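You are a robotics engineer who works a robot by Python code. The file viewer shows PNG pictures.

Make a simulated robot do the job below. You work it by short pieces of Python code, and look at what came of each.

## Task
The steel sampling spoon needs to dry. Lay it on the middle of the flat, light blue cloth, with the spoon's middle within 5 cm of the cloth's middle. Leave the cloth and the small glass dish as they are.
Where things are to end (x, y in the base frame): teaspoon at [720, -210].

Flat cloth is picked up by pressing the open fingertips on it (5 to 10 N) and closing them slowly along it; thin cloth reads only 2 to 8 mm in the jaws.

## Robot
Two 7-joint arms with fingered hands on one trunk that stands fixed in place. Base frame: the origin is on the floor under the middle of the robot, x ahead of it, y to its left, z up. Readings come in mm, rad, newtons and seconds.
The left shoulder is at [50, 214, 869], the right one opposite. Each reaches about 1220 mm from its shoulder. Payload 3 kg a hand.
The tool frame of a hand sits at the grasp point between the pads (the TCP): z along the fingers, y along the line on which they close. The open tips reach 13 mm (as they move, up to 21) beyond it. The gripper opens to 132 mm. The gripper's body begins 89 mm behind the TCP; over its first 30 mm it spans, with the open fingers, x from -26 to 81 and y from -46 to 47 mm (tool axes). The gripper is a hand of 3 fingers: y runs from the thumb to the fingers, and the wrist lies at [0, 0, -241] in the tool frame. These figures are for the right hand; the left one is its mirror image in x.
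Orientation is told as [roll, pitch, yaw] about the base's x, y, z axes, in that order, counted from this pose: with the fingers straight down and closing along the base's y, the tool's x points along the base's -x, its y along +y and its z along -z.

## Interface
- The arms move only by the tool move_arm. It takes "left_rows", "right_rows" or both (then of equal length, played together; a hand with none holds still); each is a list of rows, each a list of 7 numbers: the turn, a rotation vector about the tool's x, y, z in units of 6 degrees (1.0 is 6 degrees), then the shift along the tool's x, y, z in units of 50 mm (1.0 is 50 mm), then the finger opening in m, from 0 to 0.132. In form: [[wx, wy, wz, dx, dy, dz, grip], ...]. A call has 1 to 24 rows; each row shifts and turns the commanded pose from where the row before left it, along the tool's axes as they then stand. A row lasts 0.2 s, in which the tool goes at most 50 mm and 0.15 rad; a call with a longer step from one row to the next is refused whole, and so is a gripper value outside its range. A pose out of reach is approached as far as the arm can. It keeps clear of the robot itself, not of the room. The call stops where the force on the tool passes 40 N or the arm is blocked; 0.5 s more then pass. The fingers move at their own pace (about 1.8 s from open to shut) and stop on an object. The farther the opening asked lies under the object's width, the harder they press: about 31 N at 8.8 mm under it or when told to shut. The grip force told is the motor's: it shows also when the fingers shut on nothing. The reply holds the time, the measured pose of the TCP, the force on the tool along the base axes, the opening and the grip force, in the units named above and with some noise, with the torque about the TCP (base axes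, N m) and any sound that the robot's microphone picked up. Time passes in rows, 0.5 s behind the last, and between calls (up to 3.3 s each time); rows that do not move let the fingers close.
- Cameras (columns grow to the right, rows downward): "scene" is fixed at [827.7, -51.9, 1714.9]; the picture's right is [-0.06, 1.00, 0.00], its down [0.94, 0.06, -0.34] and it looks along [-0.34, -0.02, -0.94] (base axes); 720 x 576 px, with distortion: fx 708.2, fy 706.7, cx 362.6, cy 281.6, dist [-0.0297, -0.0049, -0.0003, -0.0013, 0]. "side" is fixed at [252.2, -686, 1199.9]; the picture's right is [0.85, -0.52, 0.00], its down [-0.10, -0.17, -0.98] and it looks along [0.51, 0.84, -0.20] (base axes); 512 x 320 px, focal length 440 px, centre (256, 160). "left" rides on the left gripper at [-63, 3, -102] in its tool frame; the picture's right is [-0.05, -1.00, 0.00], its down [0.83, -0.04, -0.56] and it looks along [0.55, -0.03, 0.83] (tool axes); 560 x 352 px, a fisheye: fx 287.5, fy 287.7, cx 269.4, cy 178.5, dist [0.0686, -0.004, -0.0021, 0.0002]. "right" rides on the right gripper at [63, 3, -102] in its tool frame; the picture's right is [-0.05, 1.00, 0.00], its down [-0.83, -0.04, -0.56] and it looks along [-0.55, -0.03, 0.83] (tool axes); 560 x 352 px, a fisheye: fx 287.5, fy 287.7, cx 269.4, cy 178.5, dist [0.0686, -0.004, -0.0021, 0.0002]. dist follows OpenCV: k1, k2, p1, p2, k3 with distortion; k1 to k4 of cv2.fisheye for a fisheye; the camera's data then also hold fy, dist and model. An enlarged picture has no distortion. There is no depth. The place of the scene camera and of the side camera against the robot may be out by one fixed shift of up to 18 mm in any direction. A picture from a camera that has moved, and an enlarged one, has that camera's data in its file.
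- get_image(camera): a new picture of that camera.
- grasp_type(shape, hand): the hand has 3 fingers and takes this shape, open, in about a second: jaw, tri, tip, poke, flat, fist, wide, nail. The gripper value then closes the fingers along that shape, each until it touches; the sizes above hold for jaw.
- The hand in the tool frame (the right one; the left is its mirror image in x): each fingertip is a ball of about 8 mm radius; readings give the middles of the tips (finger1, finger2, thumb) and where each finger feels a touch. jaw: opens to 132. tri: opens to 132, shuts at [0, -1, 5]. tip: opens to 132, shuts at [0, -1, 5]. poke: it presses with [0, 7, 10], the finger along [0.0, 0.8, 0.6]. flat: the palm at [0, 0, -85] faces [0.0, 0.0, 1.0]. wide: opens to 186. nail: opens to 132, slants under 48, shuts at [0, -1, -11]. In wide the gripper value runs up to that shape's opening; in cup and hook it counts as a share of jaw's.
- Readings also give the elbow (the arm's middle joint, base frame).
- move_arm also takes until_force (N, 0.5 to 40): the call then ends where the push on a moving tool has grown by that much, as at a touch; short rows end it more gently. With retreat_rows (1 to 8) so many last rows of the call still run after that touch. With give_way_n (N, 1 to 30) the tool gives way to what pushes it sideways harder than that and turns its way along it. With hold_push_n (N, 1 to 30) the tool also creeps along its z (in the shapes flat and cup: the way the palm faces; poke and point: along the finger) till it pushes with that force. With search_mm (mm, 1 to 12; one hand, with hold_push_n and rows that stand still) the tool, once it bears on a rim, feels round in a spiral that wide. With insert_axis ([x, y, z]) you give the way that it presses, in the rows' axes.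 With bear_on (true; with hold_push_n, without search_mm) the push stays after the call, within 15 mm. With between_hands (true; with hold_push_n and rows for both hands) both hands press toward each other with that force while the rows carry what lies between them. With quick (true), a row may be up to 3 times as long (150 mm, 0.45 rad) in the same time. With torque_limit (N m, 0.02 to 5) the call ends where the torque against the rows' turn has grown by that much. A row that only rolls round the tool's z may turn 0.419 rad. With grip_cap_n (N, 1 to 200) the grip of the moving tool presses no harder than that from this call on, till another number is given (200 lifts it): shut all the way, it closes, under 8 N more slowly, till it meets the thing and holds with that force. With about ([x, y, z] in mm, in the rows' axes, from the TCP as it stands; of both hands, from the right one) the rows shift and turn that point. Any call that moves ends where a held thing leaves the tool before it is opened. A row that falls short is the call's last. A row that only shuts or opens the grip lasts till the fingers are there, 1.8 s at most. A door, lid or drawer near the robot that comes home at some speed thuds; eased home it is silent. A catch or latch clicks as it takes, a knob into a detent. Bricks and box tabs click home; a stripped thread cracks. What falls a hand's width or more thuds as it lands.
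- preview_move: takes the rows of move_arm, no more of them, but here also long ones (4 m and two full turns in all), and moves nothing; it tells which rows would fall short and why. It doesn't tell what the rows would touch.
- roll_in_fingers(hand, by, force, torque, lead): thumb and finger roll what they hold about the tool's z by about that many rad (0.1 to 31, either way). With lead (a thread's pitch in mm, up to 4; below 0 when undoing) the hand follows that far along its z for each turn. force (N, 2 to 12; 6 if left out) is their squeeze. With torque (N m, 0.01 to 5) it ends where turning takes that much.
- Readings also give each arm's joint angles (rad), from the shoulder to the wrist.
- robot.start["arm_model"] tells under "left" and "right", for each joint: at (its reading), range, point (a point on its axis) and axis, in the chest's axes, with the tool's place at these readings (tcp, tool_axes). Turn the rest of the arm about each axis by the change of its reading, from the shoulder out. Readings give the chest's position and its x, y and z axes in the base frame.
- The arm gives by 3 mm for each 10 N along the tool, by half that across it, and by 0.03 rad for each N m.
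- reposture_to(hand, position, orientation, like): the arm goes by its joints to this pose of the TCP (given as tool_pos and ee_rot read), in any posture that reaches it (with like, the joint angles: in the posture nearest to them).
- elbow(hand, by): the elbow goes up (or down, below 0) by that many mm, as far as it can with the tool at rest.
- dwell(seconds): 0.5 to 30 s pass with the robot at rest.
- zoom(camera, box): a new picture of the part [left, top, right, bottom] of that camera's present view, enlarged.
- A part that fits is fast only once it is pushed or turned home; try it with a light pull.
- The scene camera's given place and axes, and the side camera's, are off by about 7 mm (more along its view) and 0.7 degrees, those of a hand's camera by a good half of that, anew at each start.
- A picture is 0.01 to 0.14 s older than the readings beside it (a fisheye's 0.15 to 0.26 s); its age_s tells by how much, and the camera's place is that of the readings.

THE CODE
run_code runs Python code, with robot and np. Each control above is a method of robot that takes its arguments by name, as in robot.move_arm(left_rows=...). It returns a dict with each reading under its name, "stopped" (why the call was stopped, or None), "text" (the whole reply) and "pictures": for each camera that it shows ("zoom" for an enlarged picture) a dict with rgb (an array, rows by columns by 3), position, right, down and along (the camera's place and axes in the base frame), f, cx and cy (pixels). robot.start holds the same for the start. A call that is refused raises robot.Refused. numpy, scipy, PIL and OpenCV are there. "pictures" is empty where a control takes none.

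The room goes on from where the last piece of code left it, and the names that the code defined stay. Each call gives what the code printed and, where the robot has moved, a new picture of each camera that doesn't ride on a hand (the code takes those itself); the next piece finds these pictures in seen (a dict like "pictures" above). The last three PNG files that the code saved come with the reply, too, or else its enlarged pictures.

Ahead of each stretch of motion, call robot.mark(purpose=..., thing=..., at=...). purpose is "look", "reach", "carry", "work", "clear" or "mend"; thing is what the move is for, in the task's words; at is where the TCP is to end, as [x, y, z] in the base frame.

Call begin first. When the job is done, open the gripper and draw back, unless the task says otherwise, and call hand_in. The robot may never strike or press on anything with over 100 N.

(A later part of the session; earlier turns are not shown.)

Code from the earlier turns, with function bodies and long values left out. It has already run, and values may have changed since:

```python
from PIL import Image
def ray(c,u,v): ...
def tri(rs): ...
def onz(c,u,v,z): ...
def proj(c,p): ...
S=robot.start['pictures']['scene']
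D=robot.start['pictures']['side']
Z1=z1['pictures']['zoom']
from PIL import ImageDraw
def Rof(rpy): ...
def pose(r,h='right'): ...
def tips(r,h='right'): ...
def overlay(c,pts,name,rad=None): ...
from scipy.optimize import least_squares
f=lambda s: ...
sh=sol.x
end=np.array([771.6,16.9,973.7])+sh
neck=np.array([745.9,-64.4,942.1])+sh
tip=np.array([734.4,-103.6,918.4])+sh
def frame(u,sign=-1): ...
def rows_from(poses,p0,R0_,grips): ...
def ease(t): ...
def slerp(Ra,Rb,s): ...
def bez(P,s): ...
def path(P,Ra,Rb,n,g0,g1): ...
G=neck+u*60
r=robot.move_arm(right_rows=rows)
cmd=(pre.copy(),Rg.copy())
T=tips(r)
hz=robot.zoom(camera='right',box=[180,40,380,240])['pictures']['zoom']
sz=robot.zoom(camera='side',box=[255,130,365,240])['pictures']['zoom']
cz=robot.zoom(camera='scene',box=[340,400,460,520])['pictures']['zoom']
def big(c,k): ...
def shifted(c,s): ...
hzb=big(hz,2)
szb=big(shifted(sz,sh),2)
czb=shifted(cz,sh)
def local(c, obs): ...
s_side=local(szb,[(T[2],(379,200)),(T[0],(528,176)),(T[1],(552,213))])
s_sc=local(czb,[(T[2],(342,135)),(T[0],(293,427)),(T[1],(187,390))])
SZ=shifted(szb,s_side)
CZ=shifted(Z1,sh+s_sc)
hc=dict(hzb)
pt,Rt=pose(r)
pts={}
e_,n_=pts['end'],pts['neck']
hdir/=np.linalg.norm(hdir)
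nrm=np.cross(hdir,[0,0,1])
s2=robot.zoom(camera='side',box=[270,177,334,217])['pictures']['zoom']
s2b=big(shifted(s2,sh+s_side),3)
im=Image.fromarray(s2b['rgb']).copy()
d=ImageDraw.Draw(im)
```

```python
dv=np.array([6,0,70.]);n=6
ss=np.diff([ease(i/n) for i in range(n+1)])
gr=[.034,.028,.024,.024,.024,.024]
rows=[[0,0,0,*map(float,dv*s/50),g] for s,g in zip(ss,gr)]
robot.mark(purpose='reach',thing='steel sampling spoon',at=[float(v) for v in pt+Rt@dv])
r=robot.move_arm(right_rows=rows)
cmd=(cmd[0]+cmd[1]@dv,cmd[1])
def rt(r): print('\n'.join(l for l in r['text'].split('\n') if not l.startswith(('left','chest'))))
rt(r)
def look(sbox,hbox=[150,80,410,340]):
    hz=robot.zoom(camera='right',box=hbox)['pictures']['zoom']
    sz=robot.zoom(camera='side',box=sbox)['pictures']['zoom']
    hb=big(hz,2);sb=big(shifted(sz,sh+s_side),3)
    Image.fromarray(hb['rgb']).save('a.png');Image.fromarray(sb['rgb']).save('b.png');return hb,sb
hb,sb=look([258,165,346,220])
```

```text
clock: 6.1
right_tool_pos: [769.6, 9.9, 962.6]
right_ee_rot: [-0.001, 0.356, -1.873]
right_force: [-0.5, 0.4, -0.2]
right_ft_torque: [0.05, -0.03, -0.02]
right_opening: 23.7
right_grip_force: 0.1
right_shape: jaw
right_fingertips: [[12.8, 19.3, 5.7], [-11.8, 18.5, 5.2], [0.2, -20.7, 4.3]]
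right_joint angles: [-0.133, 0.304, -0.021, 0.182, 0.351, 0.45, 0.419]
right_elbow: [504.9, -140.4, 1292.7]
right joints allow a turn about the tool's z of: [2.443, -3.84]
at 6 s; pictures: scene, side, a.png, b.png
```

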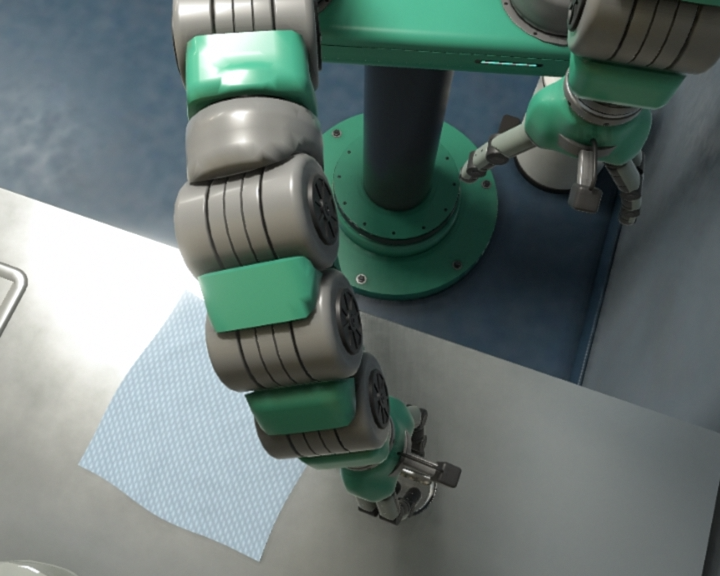

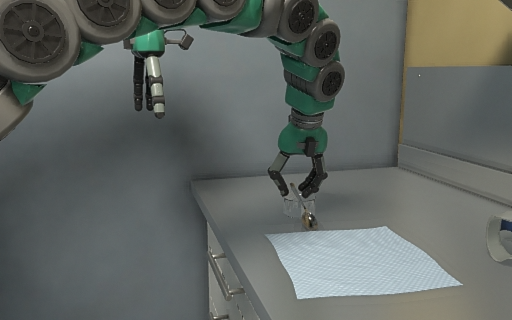

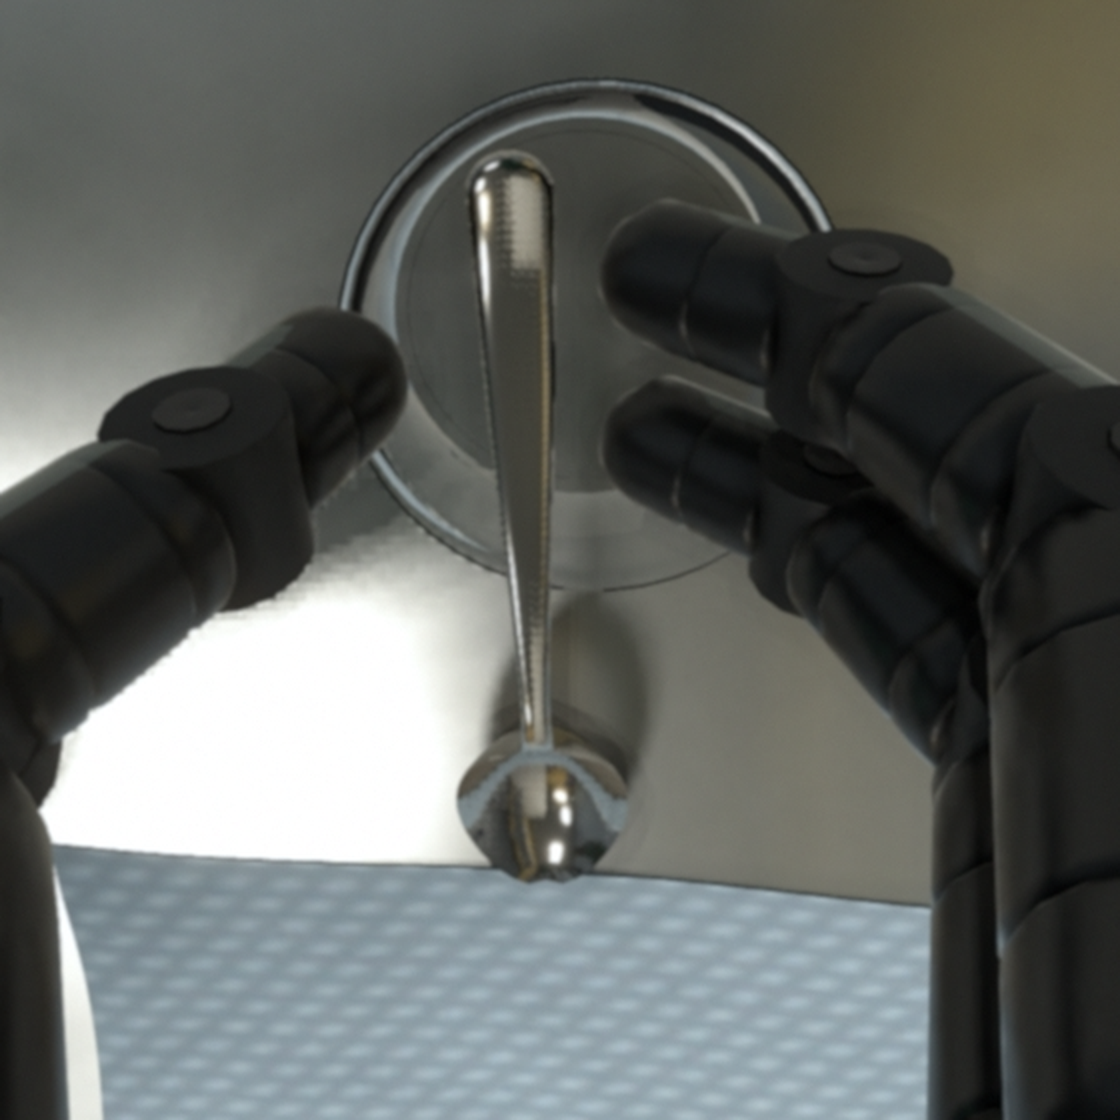

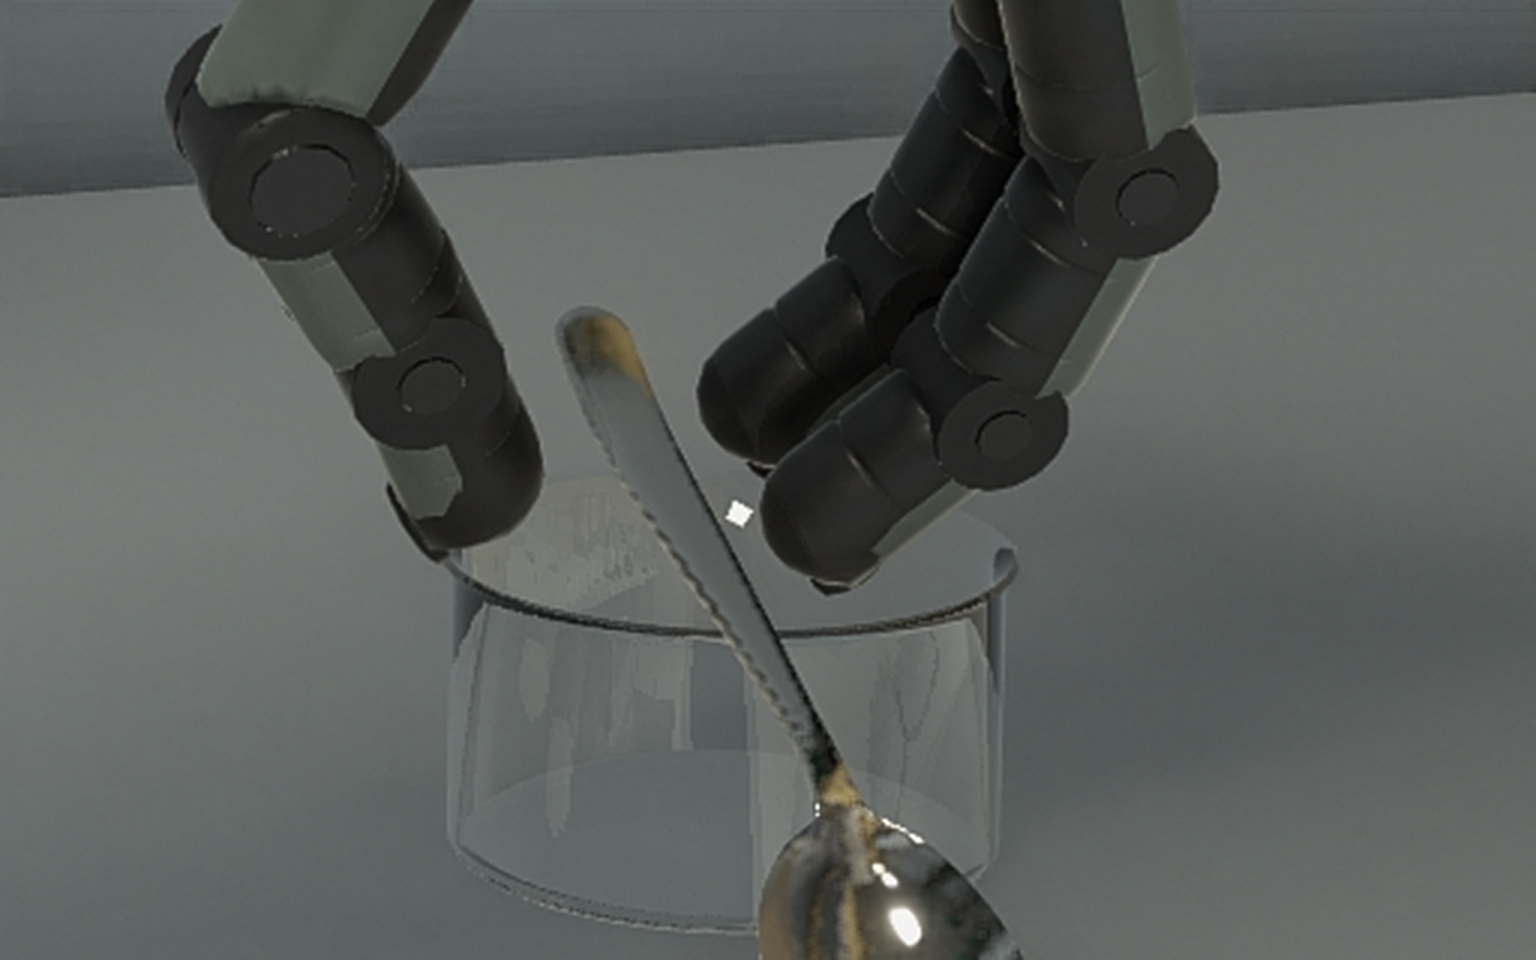

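```python
dv=np.array([0,1.5,0])
r=robot.move_arm(right_rows=[[0,0,0,0,1.5/50,0,.014],[0,0,0,0,0,0,0.0]],grip_cap_n=12)
cmd=(cmd[0]+cmd[1]@dv,cmd[1])
rt(r)
hb,sb=look([258,165,346,235])
```

```text
clock: 8.0
right_tool_pos: [773.9, 9.5, 961.9]
right_ee_rot: [-0.001, 0.356, -1.873]
right_force: [0.9, 0.3, -0.3]
right_ft_torque: [0.01, 0.03, -0.01]
right_opening: 6.1
right_grip_force: 11.9
right_shape: jaw
right_fingertips: [[11.3, 12.7, 5.9], [-12.1, 10.9, 4.9], [-0.1, -9.2, 3.0]]
right_touch: [[12.2, 6.7, 5.4], [-11.0, 4.1, 4.2], [0.2, -2.9, 3.3]]
right_joint angles: [-0.131, 0.305, -0.021, 0.18, 0.351, 0.45, 0.419]
right_elbow: [506.4, -142.7, 1294.6]
right joints allow a turn about the tool's z of: [2.443, -3.84]
at 8 s; pictures: scene, side, a.png, b.png
```

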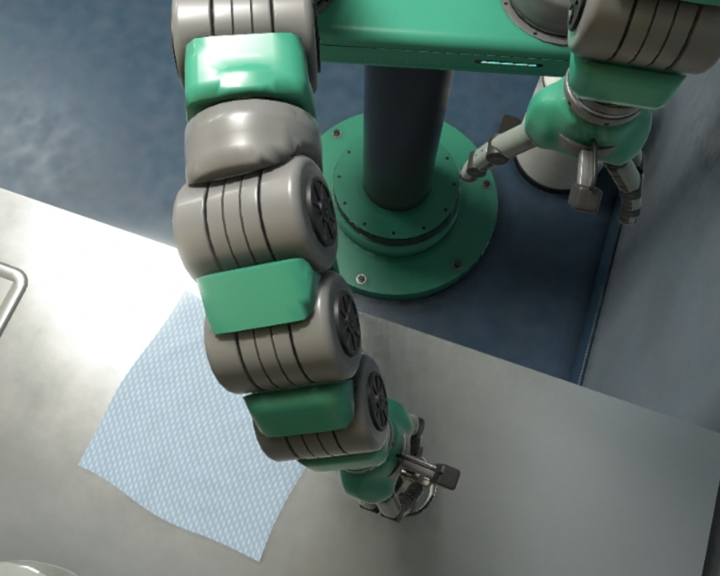

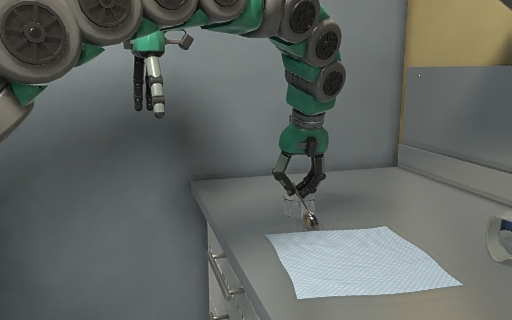

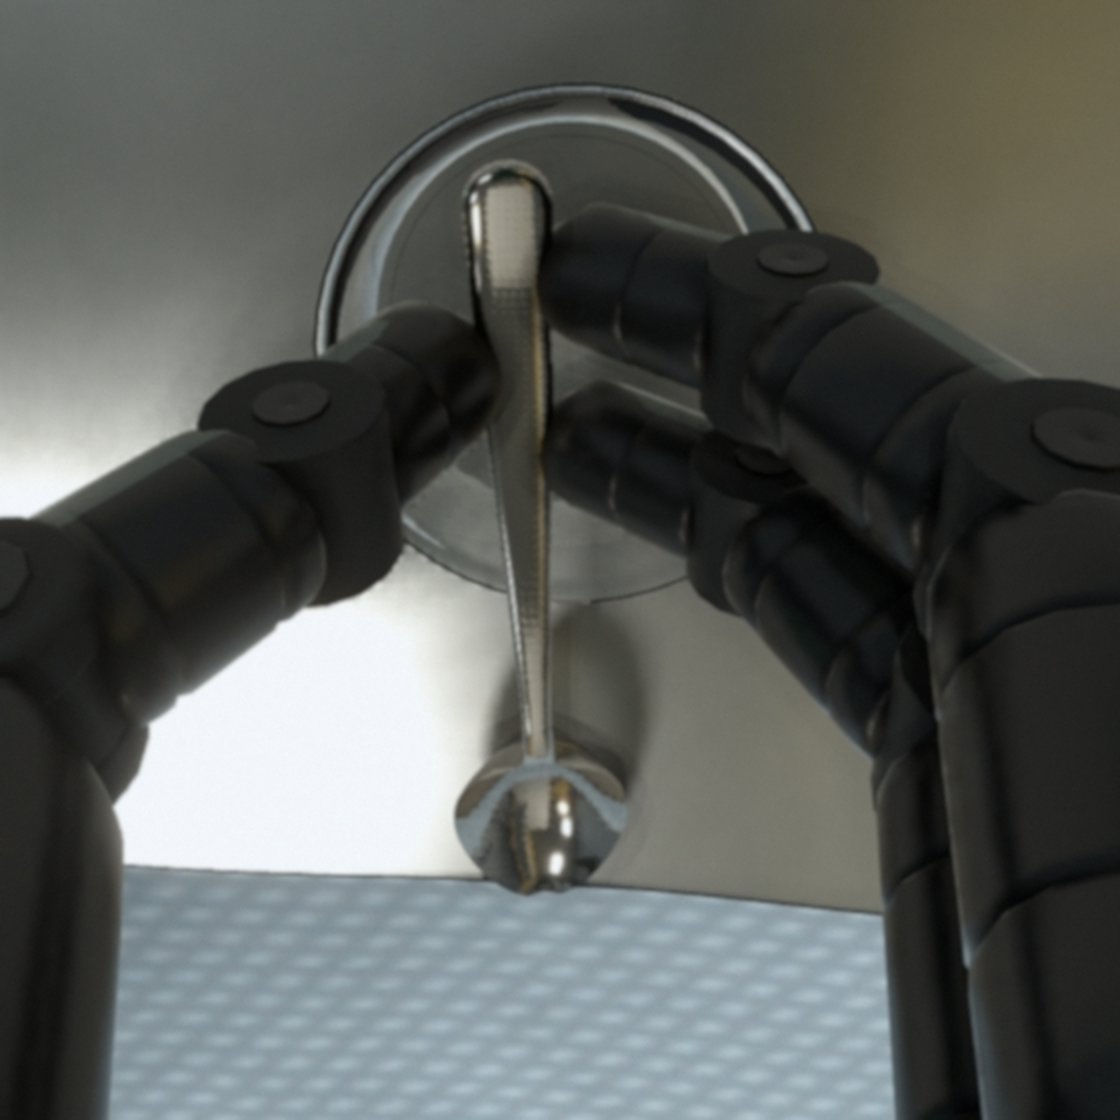

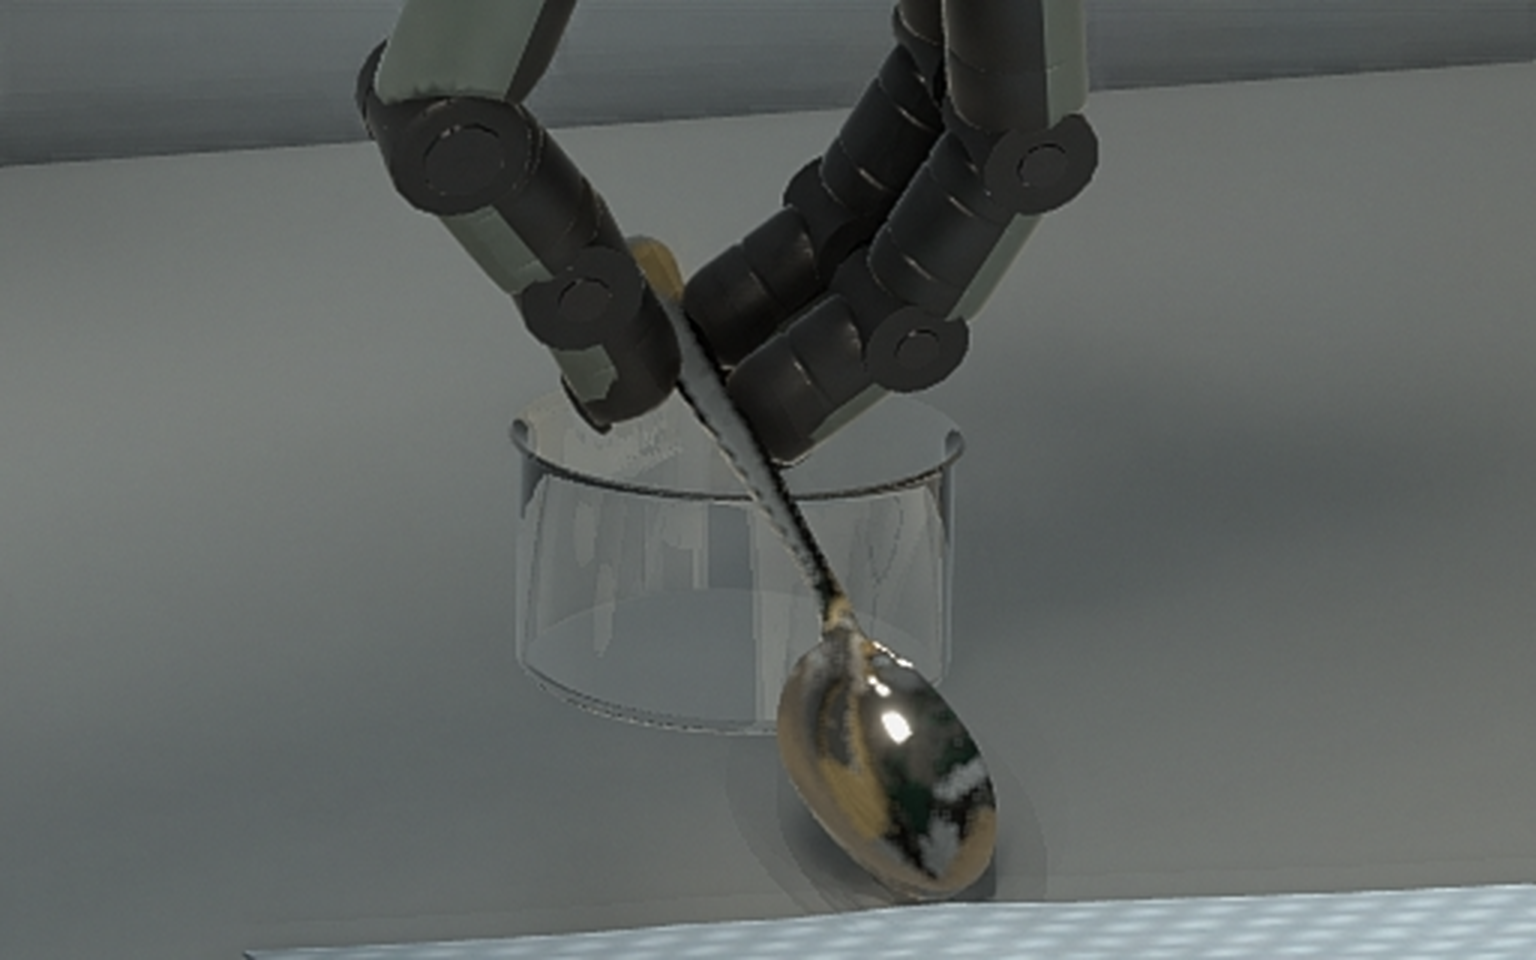

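```python
pm,Rm=pose(r)
hd=np.array([Rm[0,0],Rm[1,0],0]);hd/=np.linalg.norm(hd)
tl=np.radians(1.5)
Rp=frame(hd*np.cos(tl)+np.array([0,0,np.sin(tl)]),1)
place=np.array([720,-206,0])+hd*44;place[2]=927.5
above=place+[0,0,22]
rows,poses=path([pm,pm+[0,0,65],above+[0,0,55],above],Rm,Rp,14,0,0)
for q,Q in poses: print(q,[round(float((q+Q@np.array(v))[2]),1) for v in ([-113,1,10.5],[-90,1,14],[-12,10,15],[25,1,3])])
print(robot.preview_move(right_rows=rows)['text'])
robot.mark(purpose='carry',thing='steel sampling spoon',at=[float(v) for v in place])
r=robot.move_arm(right_rows=rows);rt(r)
hb,sb=look([300,190,428,270])
```

```text
max step 28.419082330179258 max turn 0.03509762992739626
[773.9   9.4 964.7] [916.0, 920.6, 946.5, 970.5]
[773.5   8.  971.9] [924.6, 928.9, 953.8, 977.4]
[772.3   2.8 981.4] [936.2, 940.0, 963.4, 986.3]
[769.7  -8.3 990.7] [948.2, 951.5, 972.9, 995.0]
[765.5 -26.1 997.8] [958.6, 961.2, 980.2, 1001.3]
[ 759.9  -50.  1001.4] [965.8, 967.5, 984.1, 1004.1]
[ 753.5  -77.2 1000.7] [968.9, 969.9, 983.7, 1002.5]
[ 747.1 -104.5  996. ] [968.0, 968.1, 979.3, 996.9]
[ 741.5 -128.4  987.9] [963.7, 963.1, 971.6, 988.0]
[ 737.3 -146.2  977.9] [957.2, 955.8, 961.9, 977.2]
[ 734.7 -157.3  967.5] [949.7, 947.7, 951.8, 966.2]
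[ 733.5 -162.5  958.3] [942.8, 940.3, 942.8, 956.4]
[ 733.1 -163.9  951.9] [937.9, 935.1, 936.5, 949.7]
[ 733.1 -164.   949.5] [936.0, 933.1, 934.2, 947.2]
every row is in reach
right fingertips at the last pose, as now bent (base frame): [[746.0, -156.0, 946.0], [738.0, -179.0, 945.0], [723.0, -162.0, 948.0]]
clock: 11.1
right_tool_pos: [730.9, -164.9, 951.1]
right_ee_rot: [0.002, 0.025, -1.878]
right_force: [-0.6, -0.4, -0.4]
right_ft_torque: [0.06, 0.03, 0.03]
right_opening: 6.1
right_grip_force: 11.6
right_shape: jaw
right_fingertips: [[11.3, 12.7, 5.9], [-12.1, 10.9, 4.9], [-0.1, -9.2, 3.0]]
right_touch: [[11.9, 6.4, 4.6], [-11.4, 5.2, 4.5], [-0.7, -3.1, 3.5]]
right_joint angles: [0.033, 0.276, -0.066, 0.209, 0.113, 0.489, 0.361]
right_elbow: [488.2, -188.9, 1314.5]
right joints allow a turn about the tool's z of: [2.618, -3.316]
at 11 s; pictures: scene, side, a.png, b.png
```

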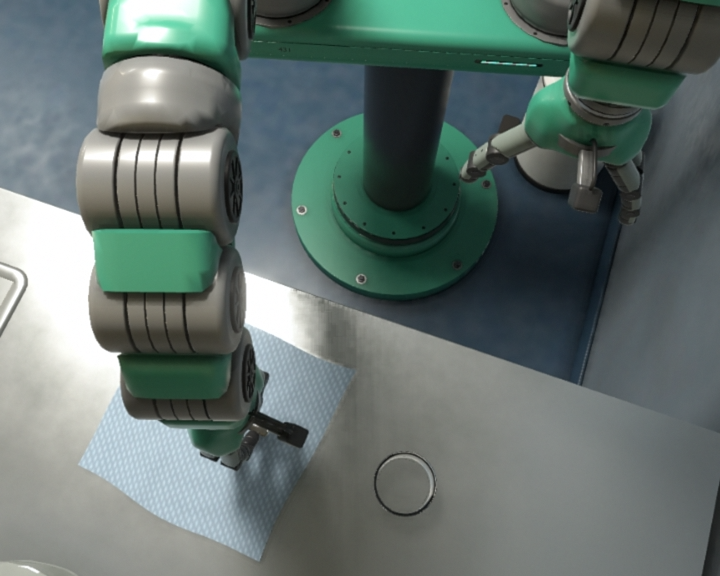

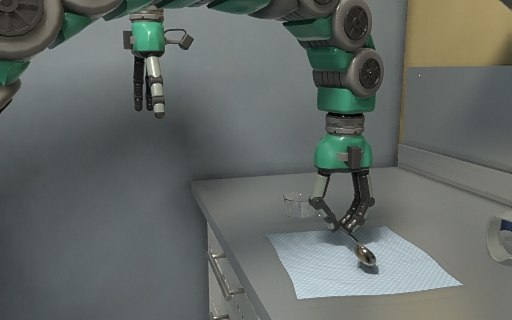

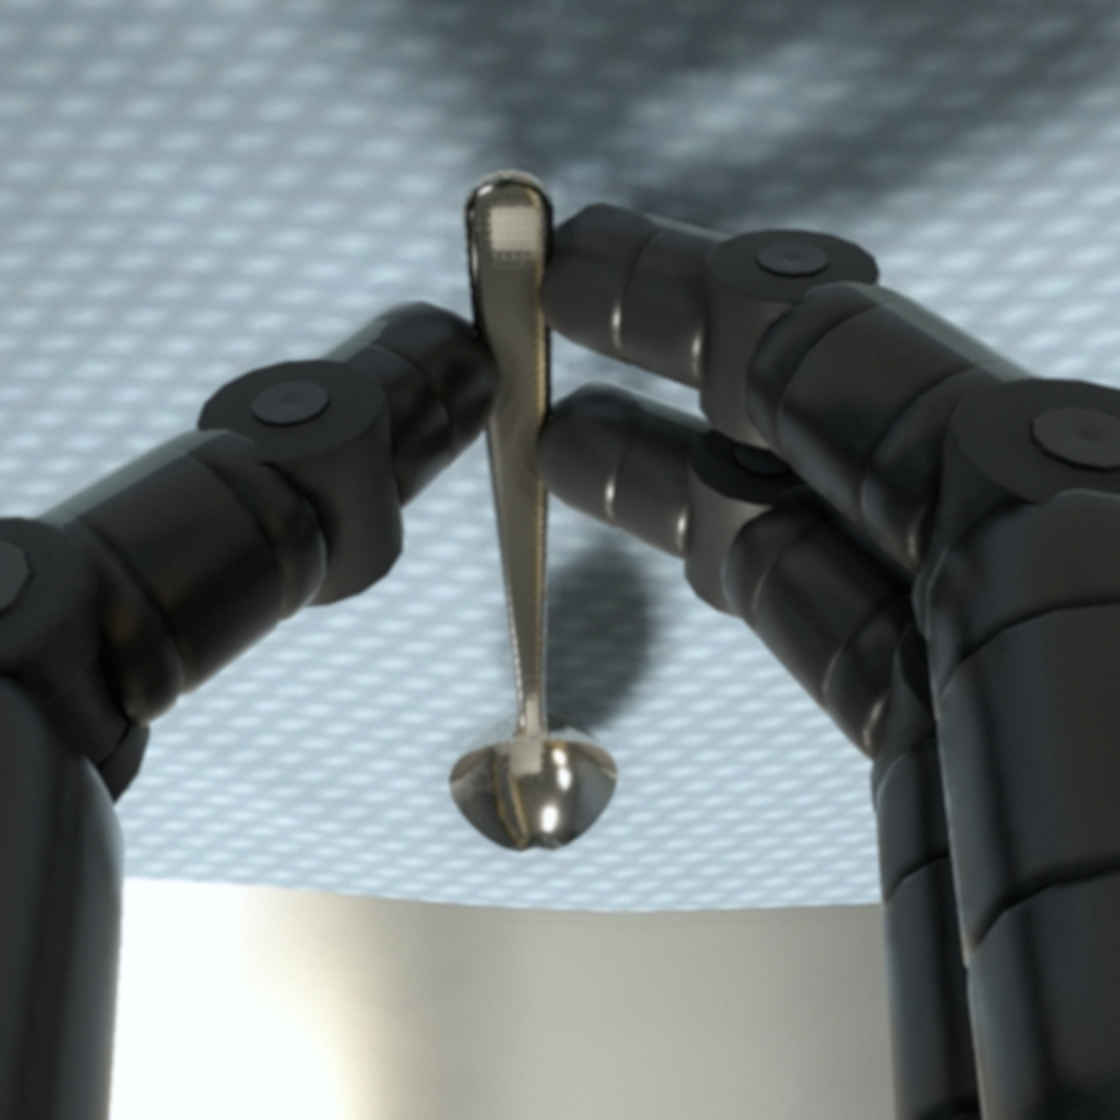

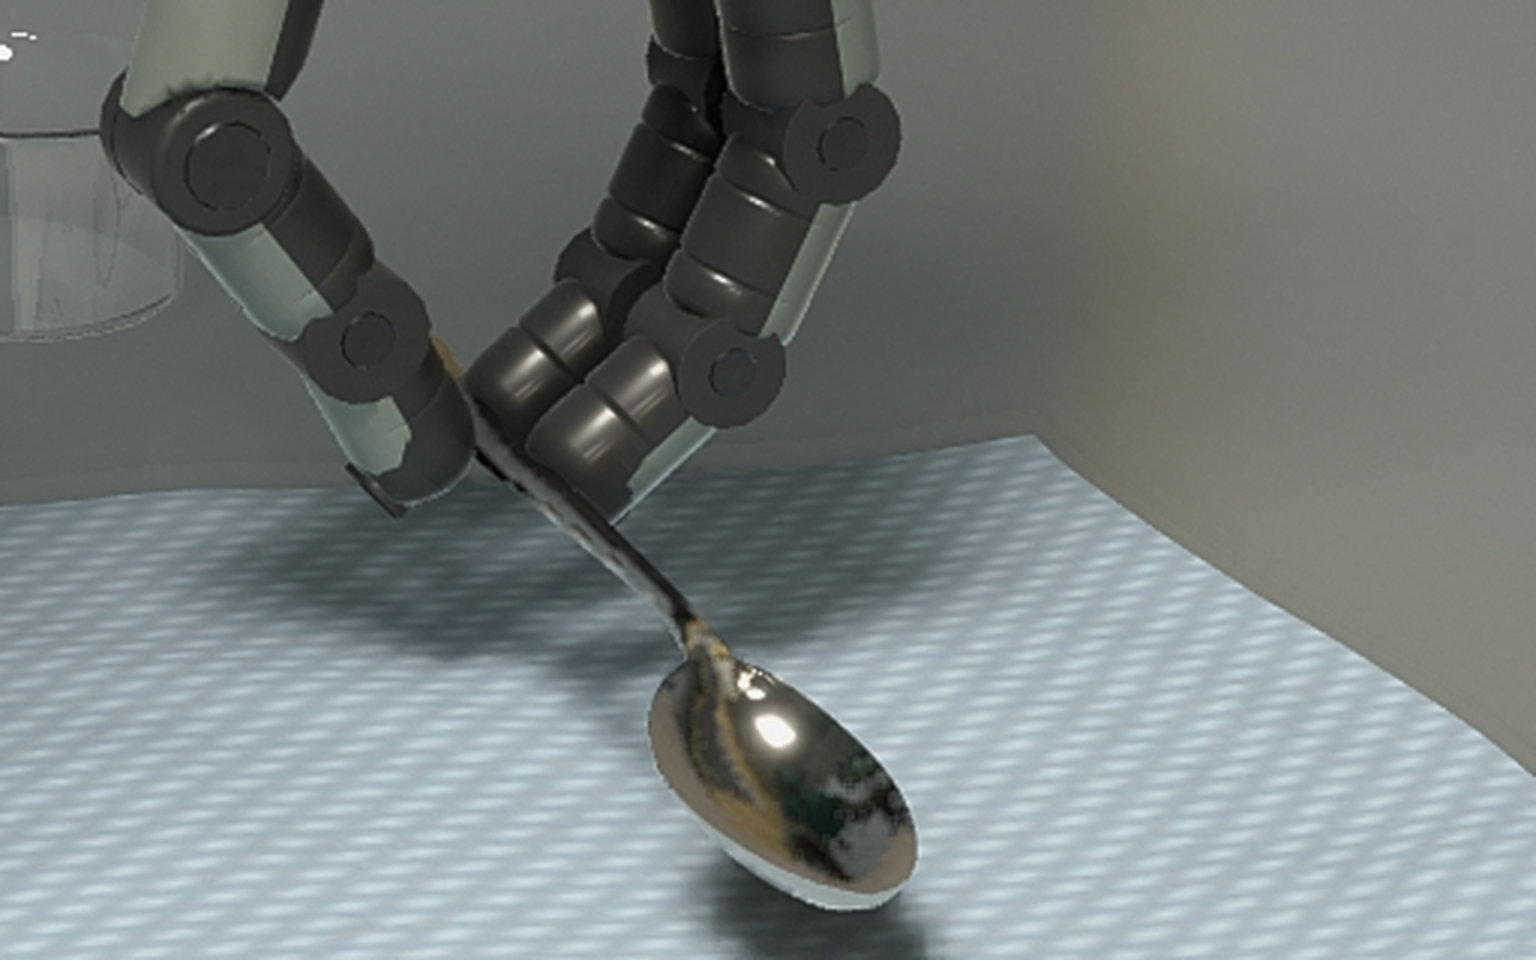

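```python
pm,Rm=pose(r)
hc=dict(hb);hc['cx']-=8;hc['cy']+=12
for n,a_,b_ in [('tip',(537,849),(893,886)),('neck',(533,738),(712,655))]:
    p,e=tri([ray(hc,*a_),ray(sb,*b_)]);print(n,p,e,Rm.T@(p-pm))
print([proj(sb,t) for t in tips(r)],[proj(hc,t) for t in tips(r)])
hb2,sb2=look([300,190,428,270])
```

```text
tip [ 698.2 -272.4  931.1] [1.4, 1.4] [-112.8    1.3   17.2]
neck [ 711.1 -230.4  942.5] [0.4, 0.4] [-68.6   0.9   6.9]
[array([521.2, 411.1]), array([583.6, 467.2]), array([409.1, 434.4])] [array([618. , 263.2]), array([602.2, 442.1]), array([428.7, 373.4])]
at 11 s; pictures: a.png, b.png
```

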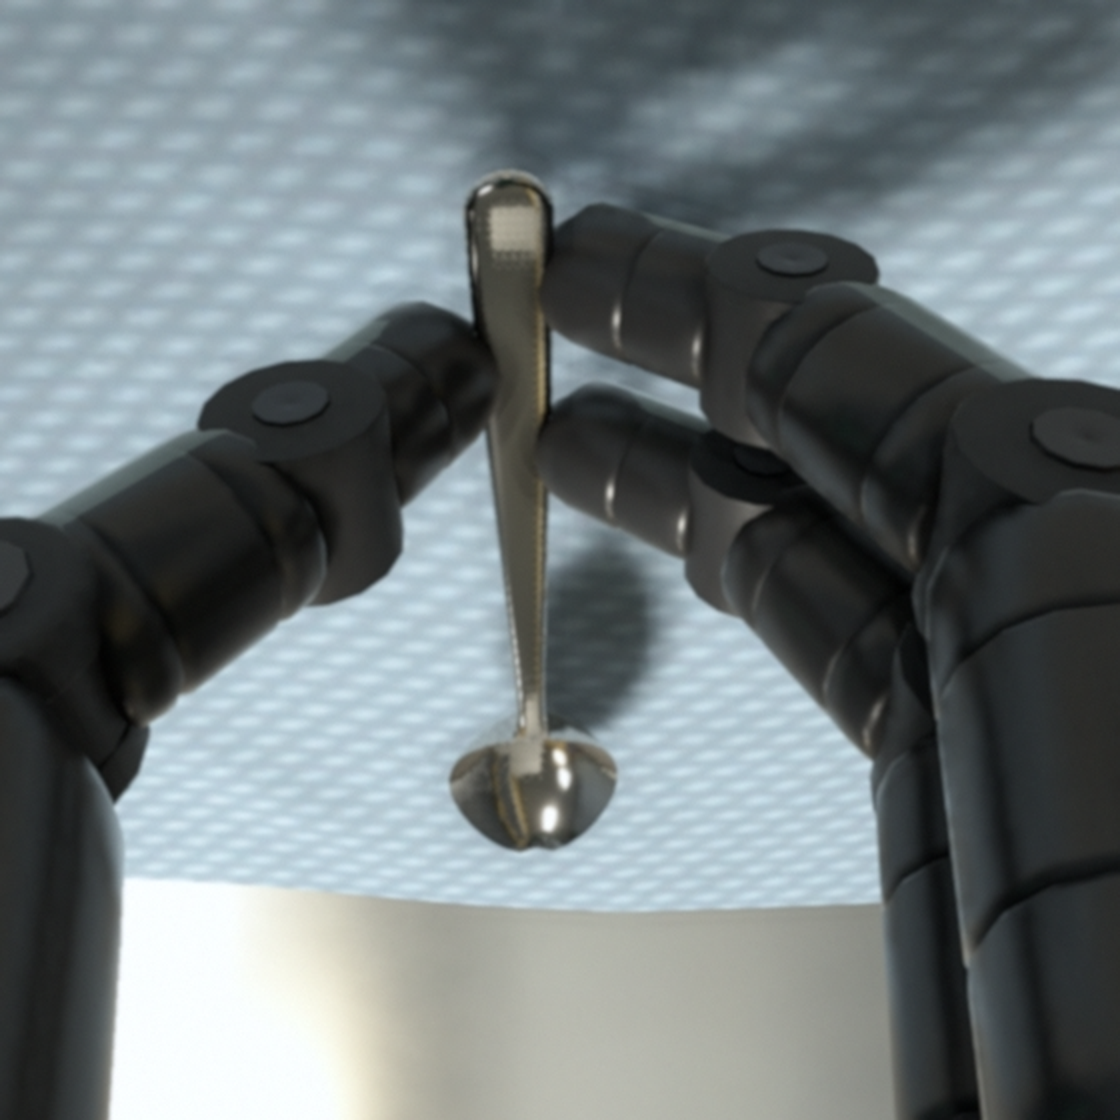

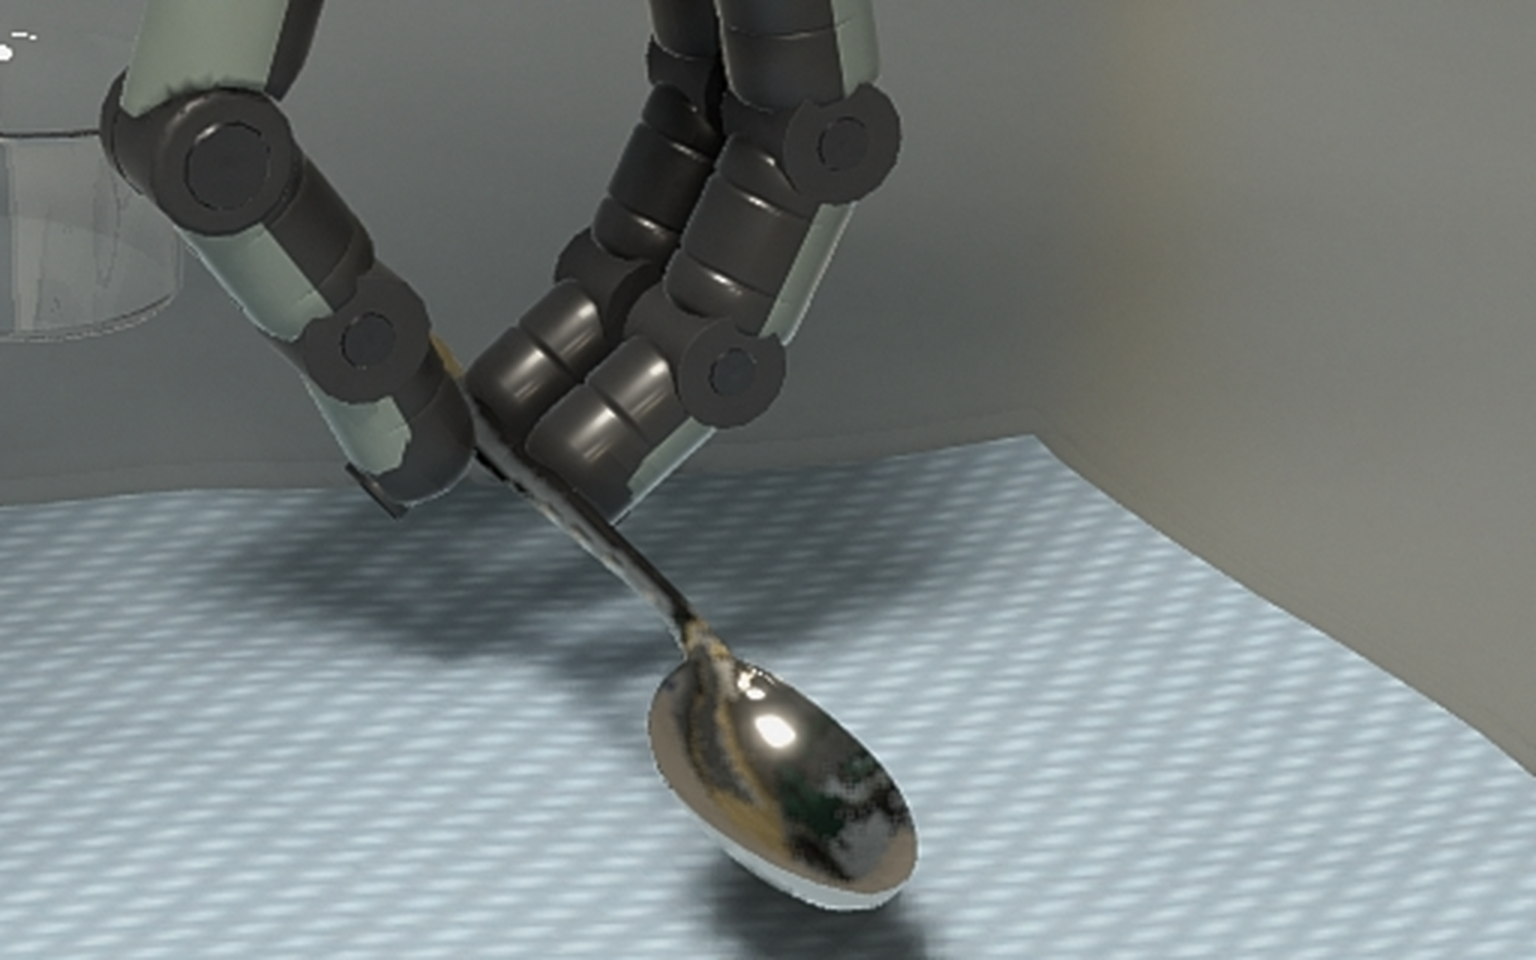

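```python
hd=np.array([Rm[0,0],Rm[1,0],0]);hd/=np.linalg.norm(hd)
tl=np.radians(-1.5)
Rp=frame(hd*np.cos(tl)+np.array([0,0,np.sin(tl)]),1)
place=pm.copy();place[2]=928
rows,poses=path([pm,place],Rm,Rp,7,0,0)
robot.mark(purpose='carry',thing='steel sampling spoon',at=[float(v) for v in place])
r=robot.move_arm(right_rows=rows,until_force=2.5);rt(r);print(r['stopped'])
hb,sb=look([300,205,428,285])
```

```text
max step 4.916326530612309 max turn 0.01090083527900201
clock: 12.9
right_tool_pos: [730.3, -165.1, 926.6]
right_ee_rot: [0.004, -0.024, -1.879]
right_force: [-0.1, 0.1, 0.3]
right_ft_torque: [0.02, -0.01, -0.02]
right_opening: 6.0
right_grip_force: 11.9
right_shape: jaw
right_fingertips: [[11.3, 12.7, 5.9], [-12.1, 10.9, 4.9], [-0.1, -9.8, 2.5]]
right_touch: [[12.9, 5.4, 5.3], [-11.3, 4.6, 4.5], [0.2, -2.8, 4.2]]
right_joint angles: [0.037, 0.284, -0.087, 0.213, 0.093, 0.478, 0.389]
right_elbow: [496.9, -173.6, 1299.1]
right joints allow a turn about the tool's z of: [2.618, -3.316]
None
at 13 s; pictures: scene, side, a.png, b.png
```

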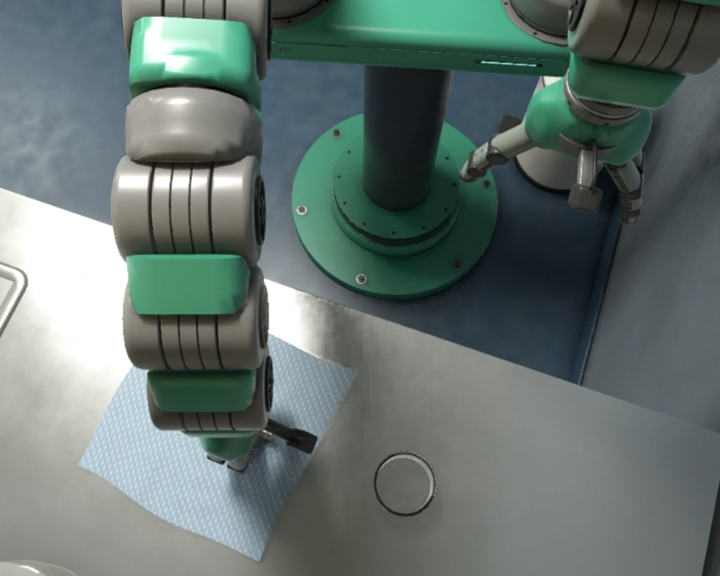

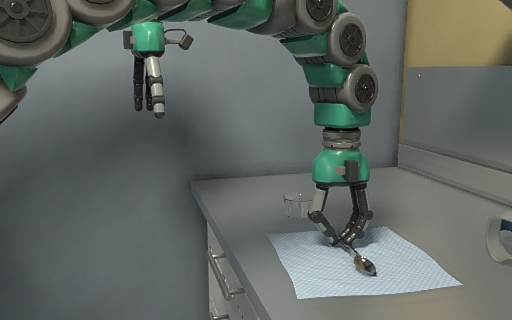

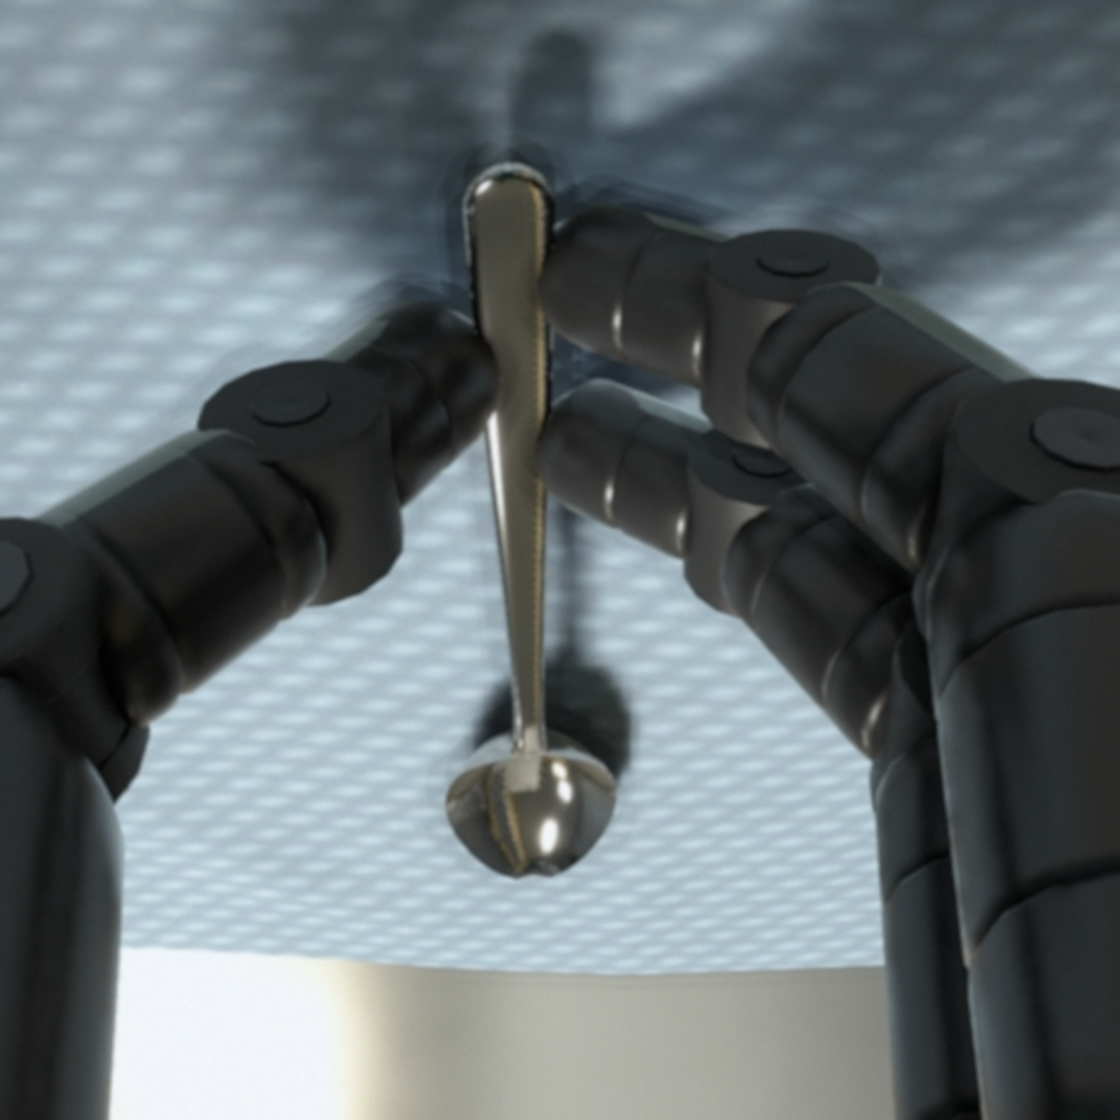

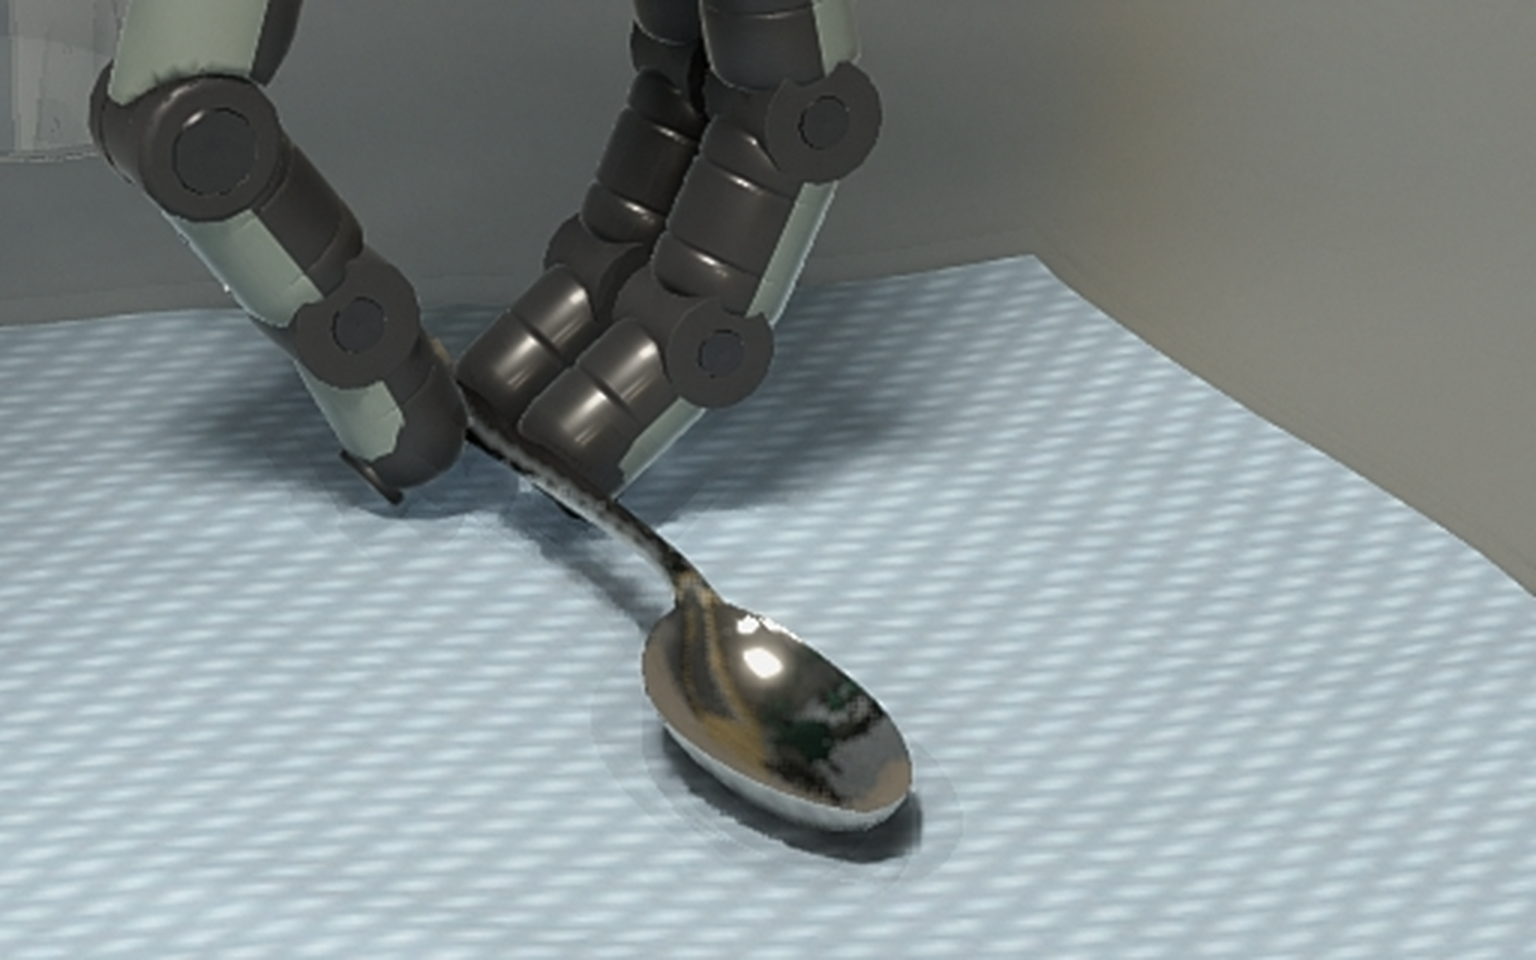

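```python
pm,Rm=pose(r)
fin=np.array([620,-190,1090.])
n=12
rows,poses=path([pm,pm+[0,0,110],fin],Rm,Rm,n,0,0)
for i,row in enumerate(rows): row[6]=float(.022+(.132-.022)*max(0,(i-2)/(n-3)))
rows=[[0,0,0,0,0,0,.022]]+rows
robot.mark(purpose='clear',thing='steel sampling spoon',at=[float(v) for v in fin])
r=robot.move_arm(right_rows=rows);rt(r);print(r['stopped'])
cz=robot.zoom(camera='scene',box=[60,270,460,576])['pictures']['zoom']
sz=robot.zoom(camera='side',box=[255,175,475,312])['pictures']['zoom']
Image.fromarray(cz['rgb']).save('a.png');Image.fromarray(big(sz,2)['rgb']).save('b.png')
```

```text
max step 24.955778673498962 max turn 0.0
clock: 16.8
right_tool_pos: [622.6, -187.6, 1091.1]
right_ee_rot: [-0.001, -0.026, -1.876]
right_force: [-0.7, 0.2, 0.0]
right_ft_torque: [-0.01, 0.01, -0.01]
right_opening: 107.4
right_grip_force: 0.1
right_shape: jaw
right_fingertips: [[12.4, 64.8, 5.8], [-11.9, 65.1, 6.0], [0.4, -67.2, 5.0]]
right_joint angles: [0.038, 0.161, -0.063, 0.253, 0.089, 0.552, 0.332]
right_elbow: [375.6, -191.3, 1426.0]
right joints allow a turn about the tool's z of: [2.618, -3.491]
None
at 17 s; pictures: scene, side, a.png, b.png
```

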